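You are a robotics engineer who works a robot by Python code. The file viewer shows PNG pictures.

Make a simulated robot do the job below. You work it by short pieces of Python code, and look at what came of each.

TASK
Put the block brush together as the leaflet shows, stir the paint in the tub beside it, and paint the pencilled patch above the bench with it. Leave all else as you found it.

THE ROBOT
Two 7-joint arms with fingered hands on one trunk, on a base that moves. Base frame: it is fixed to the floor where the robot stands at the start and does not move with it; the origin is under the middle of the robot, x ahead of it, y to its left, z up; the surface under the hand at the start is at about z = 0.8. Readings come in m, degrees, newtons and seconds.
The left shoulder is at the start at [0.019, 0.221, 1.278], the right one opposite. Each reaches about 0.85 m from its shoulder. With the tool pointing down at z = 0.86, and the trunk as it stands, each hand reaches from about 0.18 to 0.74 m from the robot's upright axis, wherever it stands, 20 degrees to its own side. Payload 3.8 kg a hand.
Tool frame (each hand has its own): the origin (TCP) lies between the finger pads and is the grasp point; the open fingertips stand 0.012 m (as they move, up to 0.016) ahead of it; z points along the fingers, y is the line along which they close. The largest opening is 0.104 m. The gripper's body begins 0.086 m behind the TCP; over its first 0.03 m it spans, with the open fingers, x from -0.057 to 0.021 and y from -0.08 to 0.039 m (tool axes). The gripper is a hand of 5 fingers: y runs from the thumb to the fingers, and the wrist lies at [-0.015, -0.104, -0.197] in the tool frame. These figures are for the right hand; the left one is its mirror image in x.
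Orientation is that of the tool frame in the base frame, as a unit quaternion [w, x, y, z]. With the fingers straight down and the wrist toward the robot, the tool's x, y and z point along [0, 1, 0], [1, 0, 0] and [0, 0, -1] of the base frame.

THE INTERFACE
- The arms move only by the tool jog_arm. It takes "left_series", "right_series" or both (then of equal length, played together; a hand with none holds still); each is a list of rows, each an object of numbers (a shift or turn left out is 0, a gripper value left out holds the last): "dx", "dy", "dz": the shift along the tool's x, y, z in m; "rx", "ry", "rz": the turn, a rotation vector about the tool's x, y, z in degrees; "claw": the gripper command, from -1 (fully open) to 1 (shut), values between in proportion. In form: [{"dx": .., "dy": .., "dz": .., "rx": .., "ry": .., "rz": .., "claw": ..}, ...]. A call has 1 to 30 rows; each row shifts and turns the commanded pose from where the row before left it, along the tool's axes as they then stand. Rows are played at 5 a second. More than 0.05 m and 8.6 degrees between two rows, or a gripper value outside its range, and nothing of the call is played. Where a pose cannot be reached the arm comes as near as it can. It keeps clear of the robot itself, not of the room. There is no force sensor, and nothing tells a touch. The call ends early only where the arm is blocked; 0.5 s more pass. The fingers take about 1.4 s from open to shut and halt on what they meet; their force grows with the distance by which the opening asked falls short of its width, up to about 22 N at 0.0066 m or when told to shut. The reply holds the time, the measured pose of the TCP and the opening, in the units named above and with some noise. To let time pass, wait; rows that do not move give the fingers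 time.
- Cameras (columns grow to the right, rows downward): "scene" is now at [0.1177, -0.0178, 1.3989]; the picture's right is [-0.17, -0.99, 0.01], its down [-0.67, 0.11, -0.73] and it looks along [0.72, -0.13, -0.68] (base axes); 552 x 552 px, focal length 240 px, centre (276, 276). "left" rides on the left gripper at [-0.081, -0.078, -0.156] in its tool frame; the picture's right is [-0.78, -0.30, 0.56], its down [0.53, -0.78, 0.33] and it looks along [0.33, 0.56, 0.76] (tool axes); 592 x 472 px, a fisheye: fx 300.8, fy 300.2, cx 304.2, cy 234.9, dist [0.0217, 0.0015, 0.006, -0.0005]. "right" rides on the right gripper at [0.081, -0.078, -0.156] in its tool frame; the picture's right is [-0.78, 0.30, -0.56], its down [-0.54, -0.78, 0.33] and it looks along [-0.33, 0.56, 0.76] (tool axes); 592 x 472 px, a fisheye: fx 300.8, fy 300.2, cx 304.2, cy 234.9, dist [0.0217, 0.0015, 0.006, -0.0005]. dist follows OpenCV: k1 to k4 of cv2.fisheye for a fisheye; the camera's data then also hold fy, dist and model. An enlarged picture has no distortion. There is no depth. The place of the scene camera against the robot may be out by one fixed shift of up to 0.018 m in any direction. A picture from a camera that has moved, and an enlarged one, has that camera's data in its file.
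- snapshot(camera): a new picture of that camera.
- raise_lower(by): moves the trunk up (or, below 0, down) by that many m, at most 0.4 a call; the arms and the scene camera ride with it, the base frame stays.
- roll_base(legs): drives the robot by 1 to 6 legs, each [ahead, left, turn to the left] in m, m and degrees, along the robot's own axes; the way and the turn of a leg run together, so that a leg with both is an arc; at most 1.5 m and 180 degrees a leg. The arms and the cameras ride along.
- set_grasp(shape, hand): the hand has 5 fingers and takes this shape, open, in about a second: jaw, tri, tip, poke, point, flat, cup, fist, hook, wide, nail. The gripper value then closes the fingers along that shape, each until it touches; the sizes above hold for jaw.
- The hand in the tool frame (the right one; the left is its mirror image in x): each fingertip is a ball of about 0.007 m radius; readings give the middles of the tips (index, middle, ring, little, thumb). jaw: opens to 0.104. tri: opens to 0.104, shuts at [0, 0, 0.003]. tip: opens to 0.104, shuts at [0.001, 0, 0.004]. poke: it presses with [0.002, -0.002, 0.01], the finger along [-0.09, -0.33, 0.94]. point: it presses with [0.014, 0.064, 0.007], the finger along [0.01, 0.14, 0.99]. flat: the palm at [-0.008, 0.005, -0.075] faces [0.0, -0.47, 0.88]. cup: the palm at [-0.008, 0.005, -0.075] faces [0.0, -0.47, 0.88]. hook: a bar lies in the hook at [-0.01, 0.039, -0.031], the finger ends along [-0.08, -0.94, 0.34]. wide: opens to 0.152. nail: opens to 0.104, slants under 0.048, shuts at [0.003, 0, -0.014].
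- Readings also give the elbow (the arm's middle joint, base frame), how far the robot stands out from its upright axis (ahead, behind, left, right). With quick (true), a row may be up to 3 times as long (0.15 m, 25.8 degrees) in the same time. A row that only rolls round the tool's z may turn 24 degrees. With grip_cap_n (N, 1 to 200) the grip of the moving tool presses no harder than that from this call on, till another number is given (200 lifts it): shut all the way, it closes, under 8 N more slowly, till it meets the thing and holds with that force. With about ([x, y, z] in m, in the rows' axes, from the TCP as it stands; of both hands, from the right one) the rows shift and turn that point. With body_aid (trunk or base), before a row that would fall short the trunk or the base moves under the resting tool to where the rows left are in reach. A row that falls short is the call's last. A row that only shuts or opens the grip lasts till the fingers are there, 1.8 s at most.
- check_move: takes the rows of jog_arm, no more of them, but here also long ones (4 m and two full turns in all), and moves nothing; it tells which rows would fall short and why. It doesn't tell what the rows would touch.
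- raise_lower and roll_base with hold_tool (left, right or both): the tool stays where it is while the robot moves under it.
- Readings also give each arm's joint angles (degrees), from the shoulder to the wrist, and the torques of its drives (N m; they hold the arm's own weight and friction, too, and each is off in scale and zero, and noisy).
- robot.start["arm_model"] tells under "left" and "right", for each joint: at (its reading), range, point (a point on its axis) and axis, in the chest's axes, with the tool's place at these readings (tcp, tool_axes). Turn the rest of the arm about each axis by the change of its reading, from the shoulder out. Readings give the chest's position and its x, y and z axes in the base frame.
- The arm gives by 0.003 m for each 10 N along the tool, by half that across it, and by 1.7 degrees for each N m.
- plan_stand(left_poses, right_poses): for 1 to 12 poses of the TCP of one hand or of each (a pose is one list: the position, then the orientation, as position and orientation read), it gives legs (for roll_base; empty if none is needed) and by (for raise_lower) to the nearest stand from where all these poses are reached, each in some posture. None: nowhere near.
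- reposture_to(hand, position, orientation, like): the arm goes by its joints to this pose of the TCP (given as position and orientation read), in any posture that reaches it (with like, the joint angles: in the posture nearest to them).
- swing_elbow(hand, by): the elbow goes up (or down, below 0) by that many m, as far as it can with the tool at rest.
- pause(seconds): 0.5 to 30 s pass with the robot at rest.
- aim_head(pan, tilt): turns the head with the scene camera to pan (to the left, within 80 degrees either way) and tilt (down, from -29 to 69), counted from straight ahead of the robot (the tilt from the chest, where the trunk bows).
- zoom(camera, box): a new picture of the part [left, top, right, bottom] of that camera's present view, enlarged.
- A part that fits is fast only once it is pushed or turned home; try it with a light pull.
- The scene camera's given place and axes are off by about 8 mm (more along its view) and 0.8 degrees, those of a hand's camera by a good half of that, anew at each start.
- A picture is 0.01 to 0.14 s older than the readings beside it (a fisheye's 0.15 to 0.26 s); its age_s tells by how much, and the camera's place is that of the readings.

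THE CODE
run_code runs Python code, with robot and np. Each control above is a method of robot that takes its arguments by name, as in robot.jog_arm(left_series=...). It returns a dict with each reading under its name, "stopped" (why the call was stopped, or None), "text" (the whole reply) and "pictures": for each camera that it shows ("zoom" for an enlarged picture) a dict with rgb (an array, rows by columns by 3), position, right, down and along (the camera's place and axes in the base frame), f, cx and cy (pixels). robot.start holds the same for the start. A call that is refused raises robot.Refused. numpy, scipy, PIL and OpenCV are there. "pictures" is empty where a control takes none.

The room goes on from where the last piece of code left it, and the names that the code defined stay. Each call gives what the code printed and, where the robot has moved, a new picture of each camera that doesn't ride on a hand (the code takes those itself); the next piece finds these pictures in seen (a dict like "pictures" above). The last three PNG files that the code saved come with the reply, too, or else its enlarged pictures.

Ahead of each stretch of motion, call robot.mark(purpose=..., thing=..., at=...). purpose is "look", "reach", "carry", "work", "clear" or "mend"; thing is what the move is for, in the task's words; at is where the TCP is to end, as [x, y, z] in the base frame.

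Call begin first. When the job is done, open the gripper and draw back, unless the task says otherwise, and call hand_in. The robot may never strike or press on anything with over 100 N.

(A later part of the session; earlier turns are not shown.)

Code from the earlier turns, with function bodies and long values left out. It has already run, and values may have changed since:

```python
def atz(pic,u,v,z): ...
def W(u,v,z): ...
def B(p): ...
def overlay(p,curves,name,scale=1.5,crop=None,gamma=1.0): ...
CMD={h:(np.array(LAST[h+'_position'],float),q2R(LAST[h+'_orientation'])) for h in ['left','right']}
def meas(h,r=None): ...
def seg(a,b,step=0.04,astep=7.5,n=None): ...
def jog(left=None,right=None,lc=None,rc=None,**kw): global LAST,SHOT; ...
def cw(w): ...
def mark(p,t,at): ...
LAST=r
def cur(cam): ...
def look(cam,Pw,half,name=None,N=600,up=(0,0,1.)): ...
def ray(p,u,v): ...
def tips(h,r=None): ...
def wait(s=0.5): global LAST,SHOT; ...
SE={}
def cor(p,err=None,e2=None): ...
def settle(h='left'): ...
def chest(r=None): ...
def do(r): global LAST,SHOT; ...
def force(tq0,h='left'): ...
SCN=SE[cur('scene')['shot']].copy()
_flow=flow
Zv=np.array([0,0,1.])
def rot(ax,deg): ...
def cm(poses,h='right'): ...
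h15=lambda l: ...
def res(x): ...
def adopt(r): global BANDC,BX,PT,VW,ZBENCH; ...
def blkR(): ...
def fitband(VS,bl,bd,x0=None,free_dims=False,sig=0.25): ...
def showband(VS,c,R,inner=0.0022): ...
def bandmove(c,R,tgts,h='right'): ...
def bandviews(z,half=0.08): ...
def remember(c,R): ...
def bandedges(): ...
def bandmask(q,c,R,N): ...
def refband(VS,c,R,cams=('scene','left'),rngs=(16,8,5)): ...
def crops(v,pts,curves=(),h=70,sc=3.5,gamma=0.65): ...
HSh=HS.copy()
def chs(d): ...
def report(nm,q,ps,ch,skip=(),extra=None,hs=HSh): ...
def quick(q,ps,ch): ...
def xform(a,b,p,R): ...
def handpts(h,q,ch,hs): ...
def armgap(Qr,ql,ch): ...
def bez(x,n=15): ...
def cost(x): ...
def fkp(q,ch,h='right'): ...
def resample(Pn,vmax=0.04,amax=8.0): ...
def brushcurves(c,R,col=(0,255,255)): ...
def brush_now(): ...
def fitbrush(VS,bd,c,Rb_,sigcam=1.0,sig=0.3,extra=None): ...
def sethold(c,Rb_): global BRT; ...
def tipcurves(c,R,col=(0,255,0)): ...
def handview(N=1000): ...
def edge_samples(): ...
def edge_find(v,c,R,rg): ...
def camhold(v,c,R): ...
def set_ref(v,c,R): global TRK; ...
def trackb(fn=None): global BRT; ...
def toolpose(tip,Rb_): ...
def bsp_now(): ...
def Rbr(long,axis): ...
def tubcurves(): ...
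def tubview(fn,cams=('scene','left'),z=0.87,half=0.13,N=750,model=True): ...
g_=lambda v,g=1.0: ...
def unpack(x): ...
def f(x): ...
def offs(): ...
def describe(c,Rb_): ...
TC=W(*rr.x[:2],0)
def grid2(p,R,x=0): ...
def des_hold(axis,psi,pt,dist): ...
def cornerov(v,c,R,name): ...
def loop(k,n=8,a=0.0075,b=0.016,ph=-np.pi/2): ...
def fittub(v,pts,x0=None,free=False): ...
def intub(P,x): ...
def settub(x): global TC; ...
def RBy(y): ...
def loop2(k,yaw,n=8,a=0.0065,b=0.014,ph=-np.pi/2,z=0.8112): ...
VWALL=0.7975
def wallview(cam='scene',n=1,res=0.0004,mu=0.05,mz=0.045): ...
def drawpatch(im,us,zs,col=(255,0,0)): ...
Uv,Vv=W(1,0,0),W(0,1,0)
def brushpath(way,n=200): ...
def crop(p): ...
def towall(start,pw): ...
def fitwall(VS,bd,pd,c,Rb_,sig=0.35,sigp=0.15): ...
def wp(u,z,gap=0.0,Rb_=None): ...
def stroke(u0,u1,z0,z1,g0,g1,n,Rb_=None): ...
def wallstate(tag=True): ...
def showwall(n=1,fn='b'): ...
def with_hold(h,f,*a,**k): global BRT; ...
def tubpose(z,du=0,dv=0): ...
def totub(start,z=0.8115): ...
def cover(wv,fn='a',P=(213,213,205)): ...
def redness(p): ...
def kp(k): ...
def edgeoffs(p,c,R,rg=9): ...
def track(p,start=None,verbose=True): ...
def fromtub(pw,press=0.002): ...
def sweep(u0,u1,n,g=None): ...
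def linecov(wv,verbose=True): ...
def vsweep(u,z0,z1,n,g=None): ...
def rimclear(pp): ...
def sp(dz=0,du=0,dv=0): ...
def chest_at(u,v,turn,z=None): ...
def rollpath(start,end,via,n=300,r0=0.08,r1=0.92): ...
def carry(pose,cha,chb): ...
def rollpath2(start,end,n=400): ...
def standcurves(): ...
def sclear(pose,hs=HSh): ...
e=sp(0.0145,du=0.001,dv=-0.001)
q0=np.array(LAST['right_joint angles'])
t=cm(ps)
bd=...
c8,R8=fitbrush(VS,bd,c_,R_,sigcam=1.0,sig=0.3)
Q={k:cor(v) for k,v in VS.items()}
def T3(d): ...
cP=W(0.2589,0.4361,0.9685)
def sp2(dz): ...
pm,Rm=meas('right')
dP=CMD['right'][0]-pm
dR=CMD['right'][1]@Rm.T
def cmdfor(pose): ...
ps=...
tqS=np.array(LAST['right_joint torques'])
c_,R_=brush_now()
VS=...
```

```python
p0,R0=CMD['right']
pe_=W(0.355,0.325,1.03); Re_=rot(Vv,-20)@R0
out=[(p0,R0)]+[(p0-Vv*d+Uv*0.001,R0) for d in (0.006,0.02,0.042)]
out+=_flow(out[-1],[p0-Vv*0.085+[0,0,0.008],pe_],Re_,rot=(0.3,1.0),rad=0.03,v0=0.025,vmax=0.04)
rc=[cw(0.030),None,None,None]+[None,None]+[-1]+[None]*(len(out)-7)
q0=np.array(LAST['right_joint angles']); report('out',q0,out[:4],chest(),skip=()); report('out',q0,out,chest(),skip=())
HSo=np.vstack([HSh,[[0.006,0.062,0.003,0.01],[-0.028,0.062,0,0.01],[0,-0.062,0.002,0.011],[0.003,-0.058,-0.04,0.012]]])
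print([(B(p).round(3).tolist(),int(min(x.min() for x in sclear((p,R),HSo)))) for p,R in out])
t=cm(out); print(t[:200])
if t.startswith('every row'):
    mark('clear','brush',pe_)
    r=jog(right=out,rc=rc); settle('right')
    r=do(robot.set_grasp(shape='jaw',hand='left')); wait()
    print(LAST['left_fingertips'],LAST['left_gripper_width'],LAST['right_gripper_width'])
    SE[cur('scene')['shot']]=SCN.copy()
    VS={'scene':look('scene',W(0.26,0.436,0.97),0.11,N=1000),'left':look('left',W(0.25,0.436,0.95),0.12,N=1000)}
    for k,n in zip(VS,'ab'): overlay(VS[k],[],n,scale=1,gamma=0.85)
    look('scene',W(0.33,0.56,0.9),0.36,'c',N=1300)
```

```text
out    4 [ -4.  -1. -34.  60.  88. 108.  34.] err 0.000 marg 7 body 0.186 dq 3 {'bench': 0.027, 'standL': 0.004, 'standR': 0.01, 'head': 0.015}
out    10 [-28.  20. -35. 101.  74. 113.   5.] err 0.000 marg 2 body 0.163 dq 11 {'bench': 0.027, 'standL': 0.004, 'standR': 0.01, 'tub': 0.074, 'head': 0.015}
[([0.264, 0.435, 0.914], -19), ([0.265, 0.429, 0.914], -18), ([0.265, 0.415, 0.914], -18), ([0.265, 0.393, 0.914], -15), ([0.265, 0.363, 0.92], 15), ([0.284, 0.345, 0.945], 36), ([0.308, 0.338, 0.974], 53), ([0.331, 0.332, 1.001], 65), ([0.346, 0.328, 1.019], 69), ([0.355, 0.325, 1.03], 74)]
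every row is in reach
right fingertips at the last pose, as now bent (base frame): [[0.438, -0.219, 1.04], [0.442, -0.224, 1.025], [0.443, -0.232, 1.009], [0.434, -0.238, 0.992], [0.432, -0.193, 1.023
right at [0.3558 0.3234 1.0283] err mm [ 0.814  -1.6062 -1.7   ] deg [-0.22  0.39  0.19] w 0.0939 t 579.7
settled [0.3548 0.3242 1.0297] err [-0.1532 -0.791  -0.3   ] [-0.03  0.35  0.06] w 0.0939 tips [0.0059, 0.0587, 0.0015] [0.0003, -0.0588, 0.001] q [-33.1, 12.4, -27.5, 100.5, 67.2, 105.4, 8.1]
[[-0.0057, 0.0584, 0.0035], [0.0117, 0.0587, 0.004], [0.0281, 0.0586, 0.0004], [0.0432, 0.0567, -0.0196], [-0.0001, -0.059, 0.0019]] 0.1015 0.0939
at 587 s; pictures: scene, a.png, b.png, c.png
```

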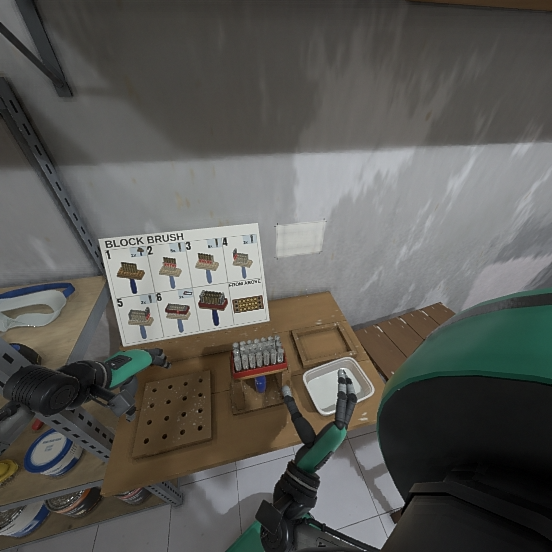

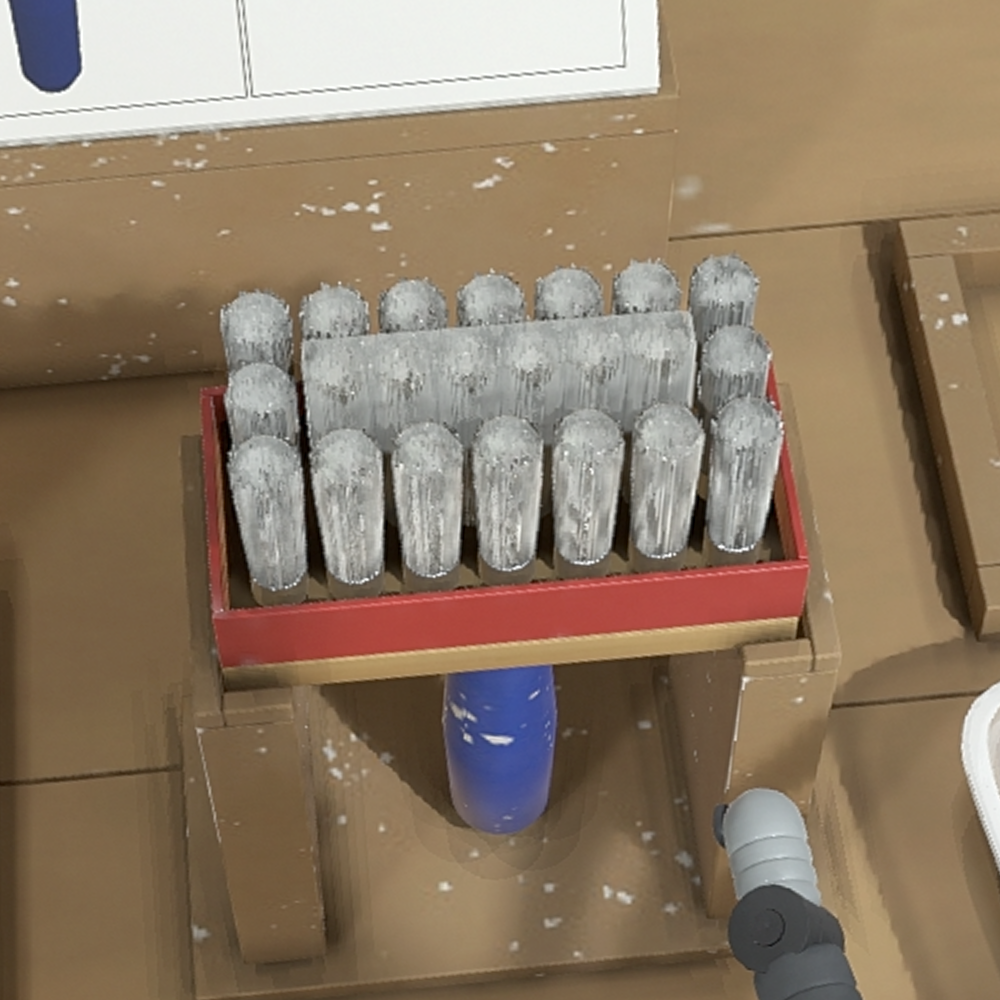

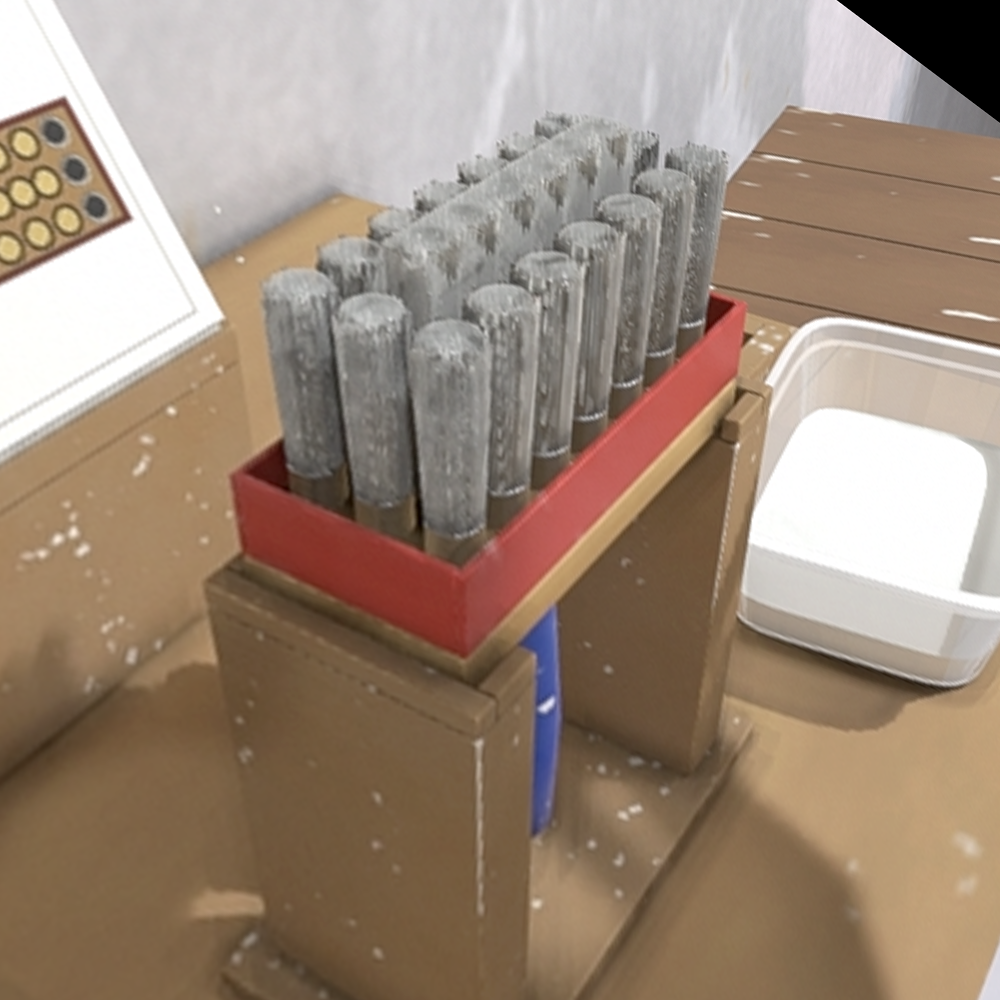

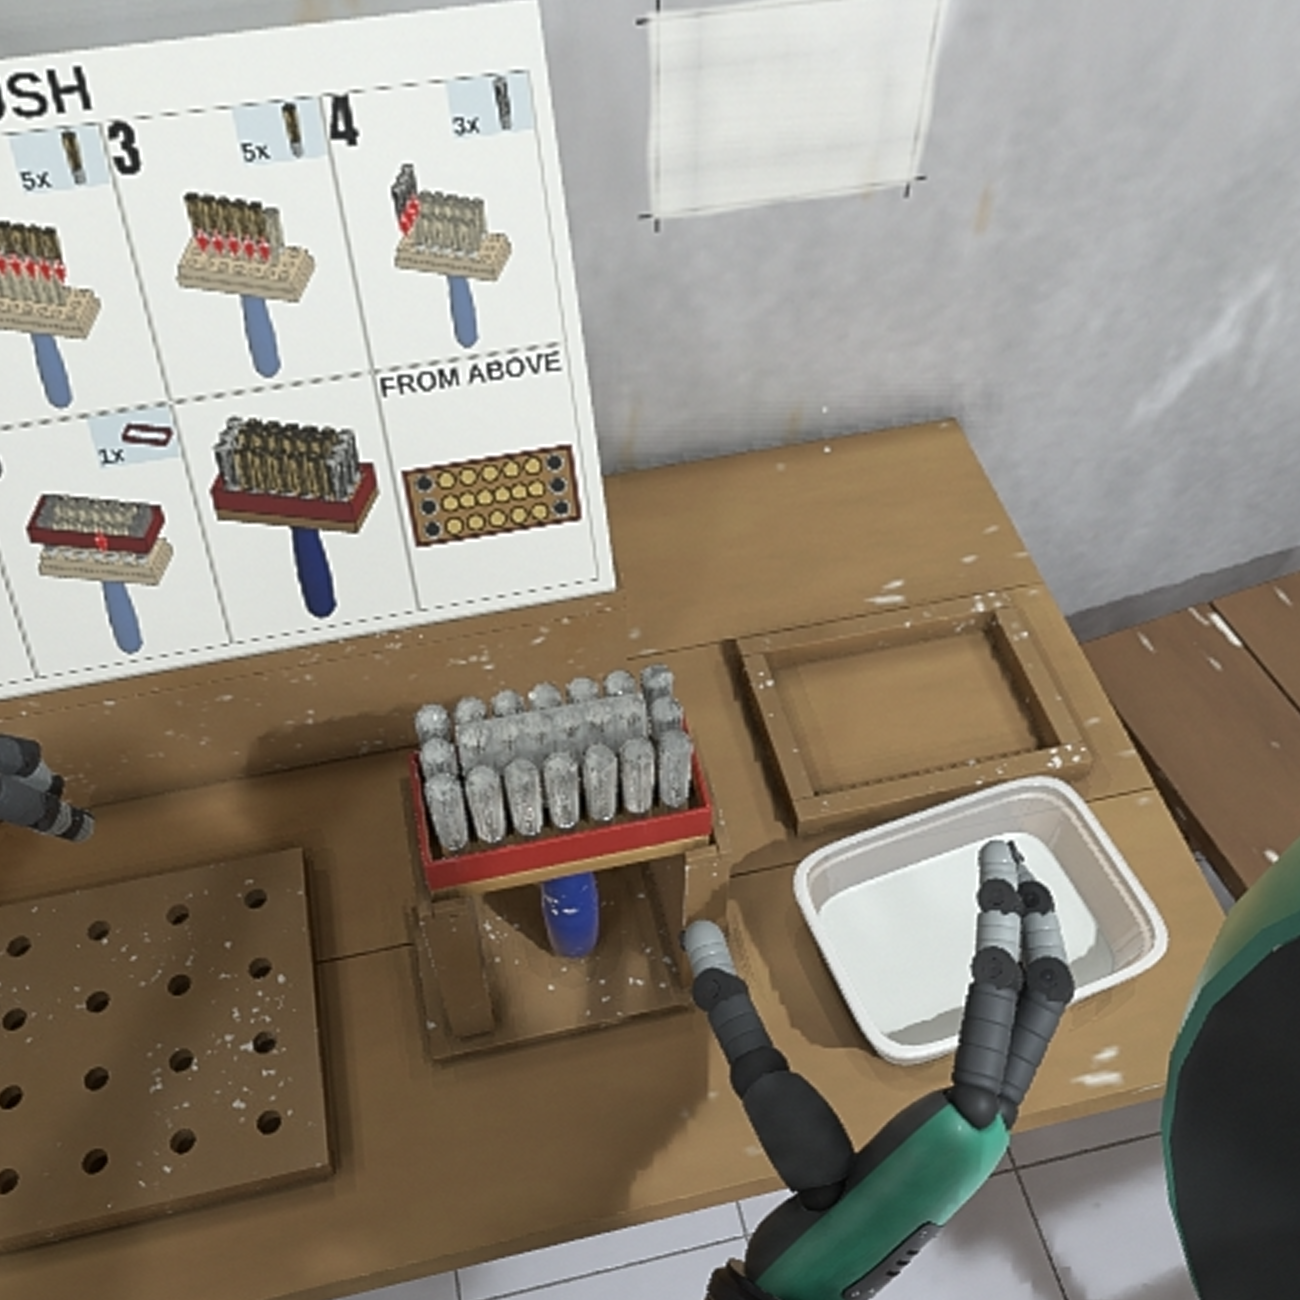

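```python
p0,R0=CMD['right']; e=(W(0.415,0.275,1.05),rot(Vv,-12)@rot(Zv,8)@R0)
ps=seg(CMD['right'],e,n=3); t=cm(ps); print(t[:120])
if t.startswith('every row'):
    mark('clear','brush',e[0]); r=jog(right=ps); wait()
SE[cur('scene')['shot']]=SCN.copy()
look('scene',W(0.47,VWALL,1.069),0.12,'a',N=900)
v=look('scene',TC+[0,0,0.84],0.13,N=900); overlay(v,tubcurves()[:1],'b',scale=1)
look('scene',W(0.35,0.3,0.6),0.6,'c',N=1100)
print(LAST['text'])
```

```text
right hand would fall short: row 1, 2, 3 (row 1: the arm would meet the robot's body; short by 0.011 m and 2.0 degrees; 
time_s: 582.7
left_position: [0.3946, 0.1411, 0.9699]
left_orientation: [0.002, 0.742, 0.67, -0.001]
left_gripper_width: 0.1015
left_shape: jaw
left_fingertips: [[-0.0057, 0.0584, 0.0035], [0.0117, 0.0587, 0.004], [0.0281, 0.0586, 0.0004], [0.0432, 0.0567, -0.0196], [-0.0001, -0.059, 0.0019]]
left_joint angles: [40.9, 26.4, -60.3, 93.9, 46.7, -57.3, 1.7]
left_joint torques: [15.15, -0.37, 7.26, 5.77, 0.09, 0.82, -0.24]
left_elbow: [-0.0349, 0.1868, 1.1621]
right_position: [0.4324, -0.2099, 1.0294]
right_orientation: [0.035, 0.605, 0.22, 0.765]
right_gripper_width: 0.0939
right_shape: jaw
right_fingertips: [[0.0059, 0.0587, 0.0015], [-0.011, 0.0593, 0.0042], [-0.0282, 0.0592, -0.0003], [-0.043, 0.057, -0.019], [0.0003, -0.0588, 0.001]]
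right_joint angles: [-33.1, 12.4, -27.5, 100.5, 67.2, 105.4, 8.2]
right_joint torques: [0.46, 0.58, 0.85, 5.75, -1.0, 0.29, 0.06]
right_elbow: [0.1738, -0.4609, 1.1025]
trunk travel left (down, up): [-0.429, 0.027]
robot x, y, heading: [0.0676, -0.1821, 46.5]
stands out: [0.541, 0.337, 0.404, 0.354]
chest position: [0.0454, -0.2043, 1.3586]
chest axes: [[0.6863, 0.7273, -0.0028], [-0.7273, 0.6863, 0.0], [0.0019, 0.002, 1.0]]
head pan, tilt: [-38.0, 39.0]
at 593 s; pictures: scene, a.png, b.png, c.png
```

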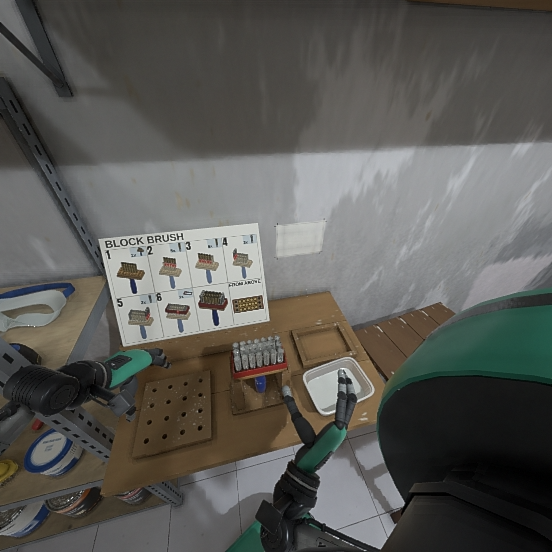

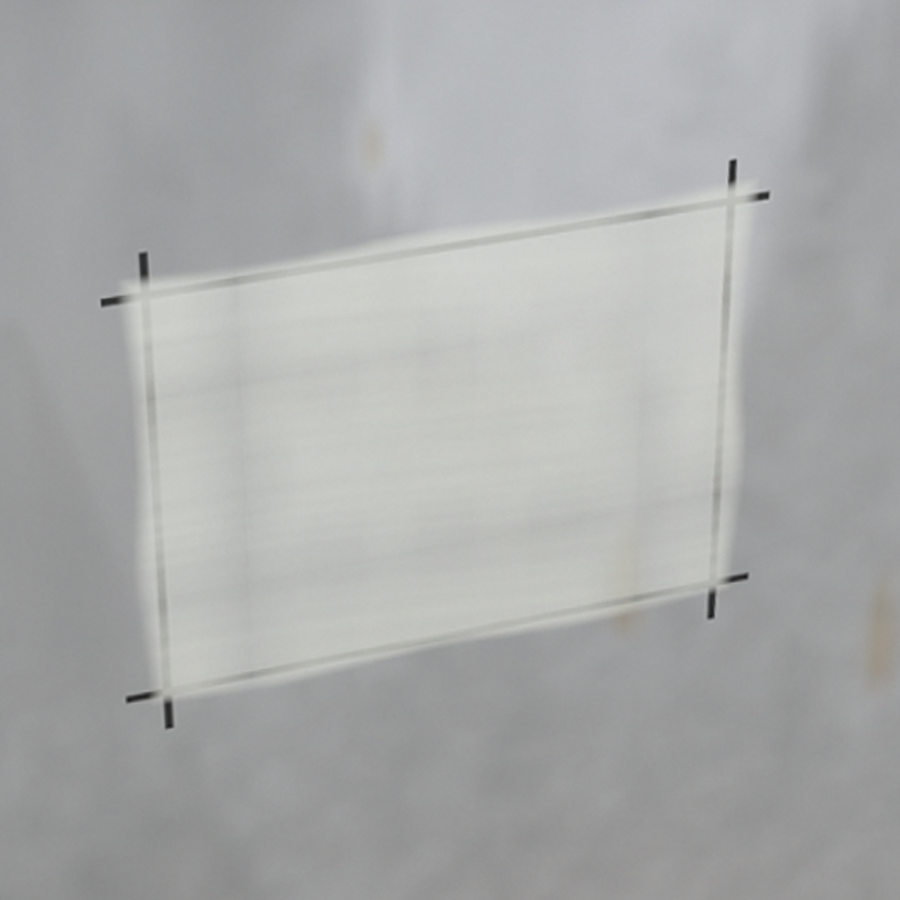

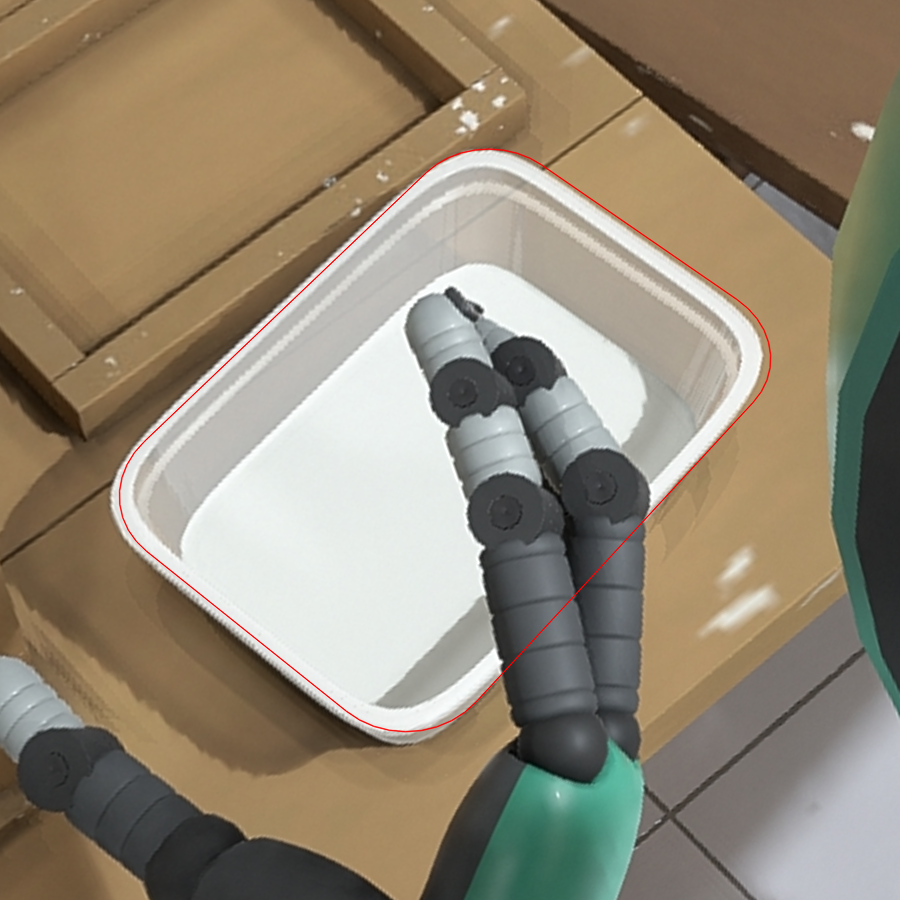

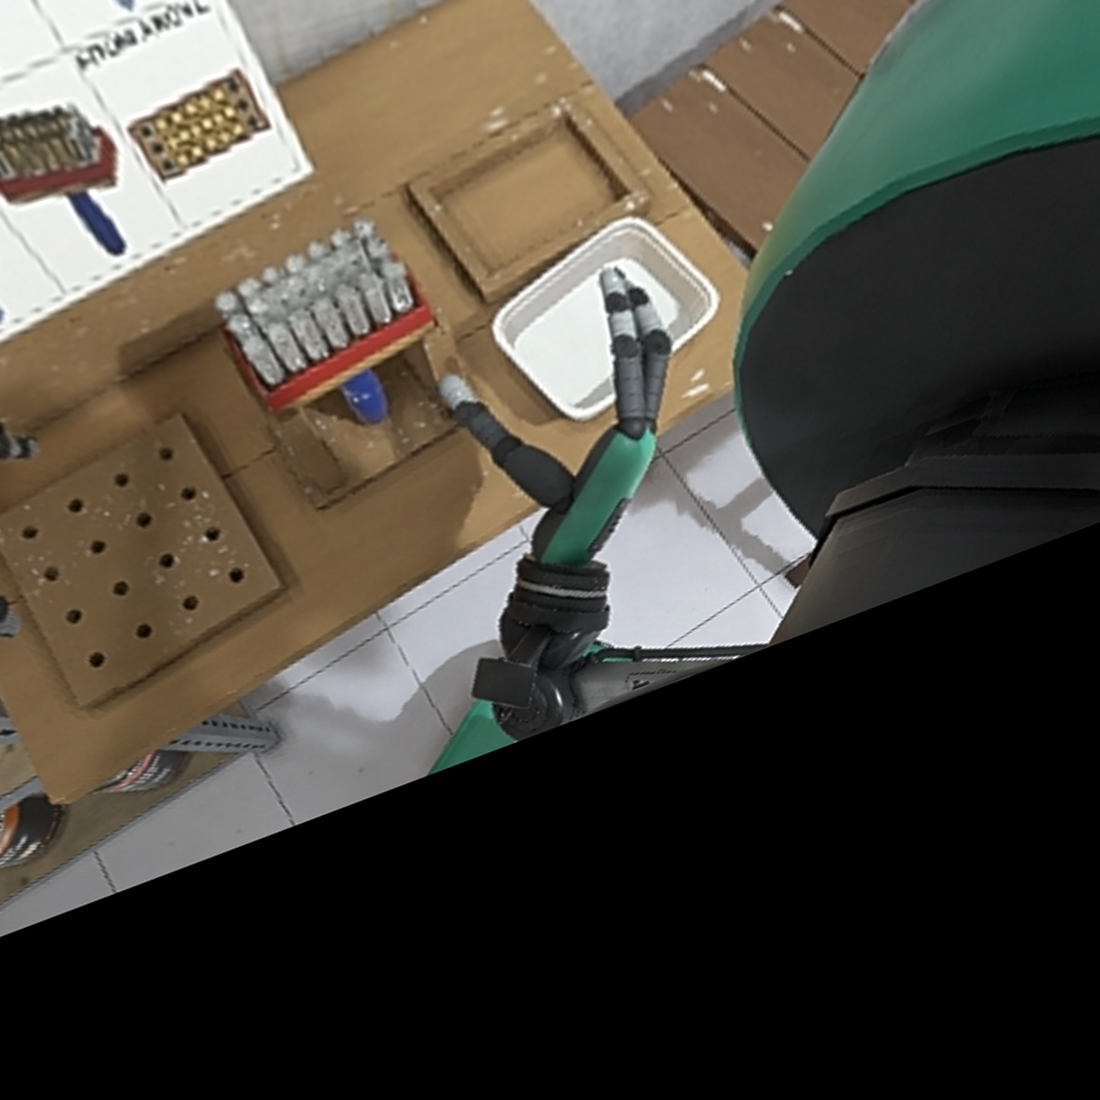

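```python
p0,R0=CMD['right']
for e in [(W(0.46,0.305,1.07),rot(Zv,-15)@R0),(W(0.47,0.32,1.08),rot(Zv,-20)@R0),(W(0.46,0.33,1.08),rot(Zv,-10)@R0)]:
    ps=seg(CMD['right'],e,n=4); t=cm(ps); print(t[:120])
    if t.startswith('every row'):
        mark('clear','brush',e[0]); r=jog(right=ps); wait(); break
print(np.array([B(t) for t in tips('right')]).round(3),LAST['right_gripper_width'],LAST['left_gripper_width'])
SE[cur('scene')['shot']]=SCN.copy(); look('scene',W(0.33,0.52,0.92),0.33,'a',N=1100);
```

```text
every row is in reach
right fingertips at the last pose, as now bent (base frame): [[0.452, -0.366, 1.097], [0.457, -0.3
right at [0.4606 0.304  1.0694] err mm [ 0.5655 -0.9934 -0.6   ] deg [0.29 0.12 0.14] w 0.0939 t 596.5
[[0.508 0.284 1.097]
 [0.516 0.287 1.083]
 [0.522 0.283 1.066]
 [0.52  0.267 1.049]
 [0.41  0.327 1.047]] 0.0939 0.0988
at 599 s; pictures: scene, a.png
```

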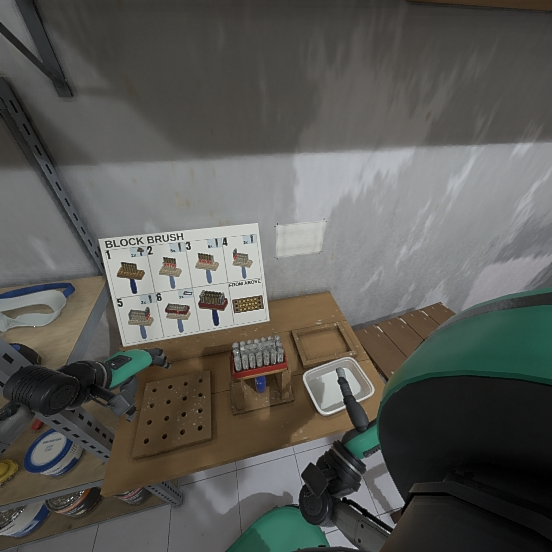

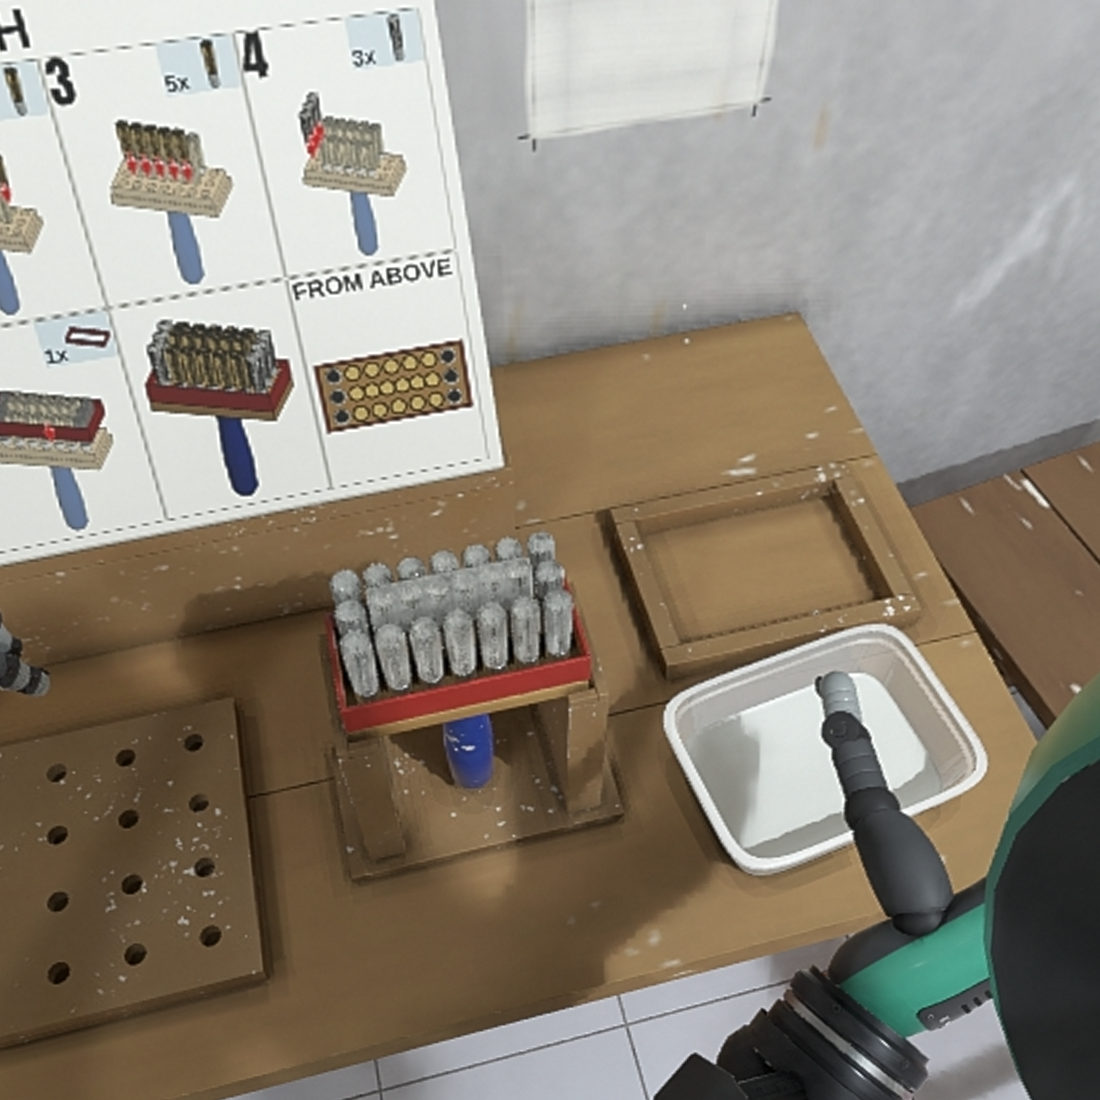

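Request:
hand_in()

```text
Handed in.
```

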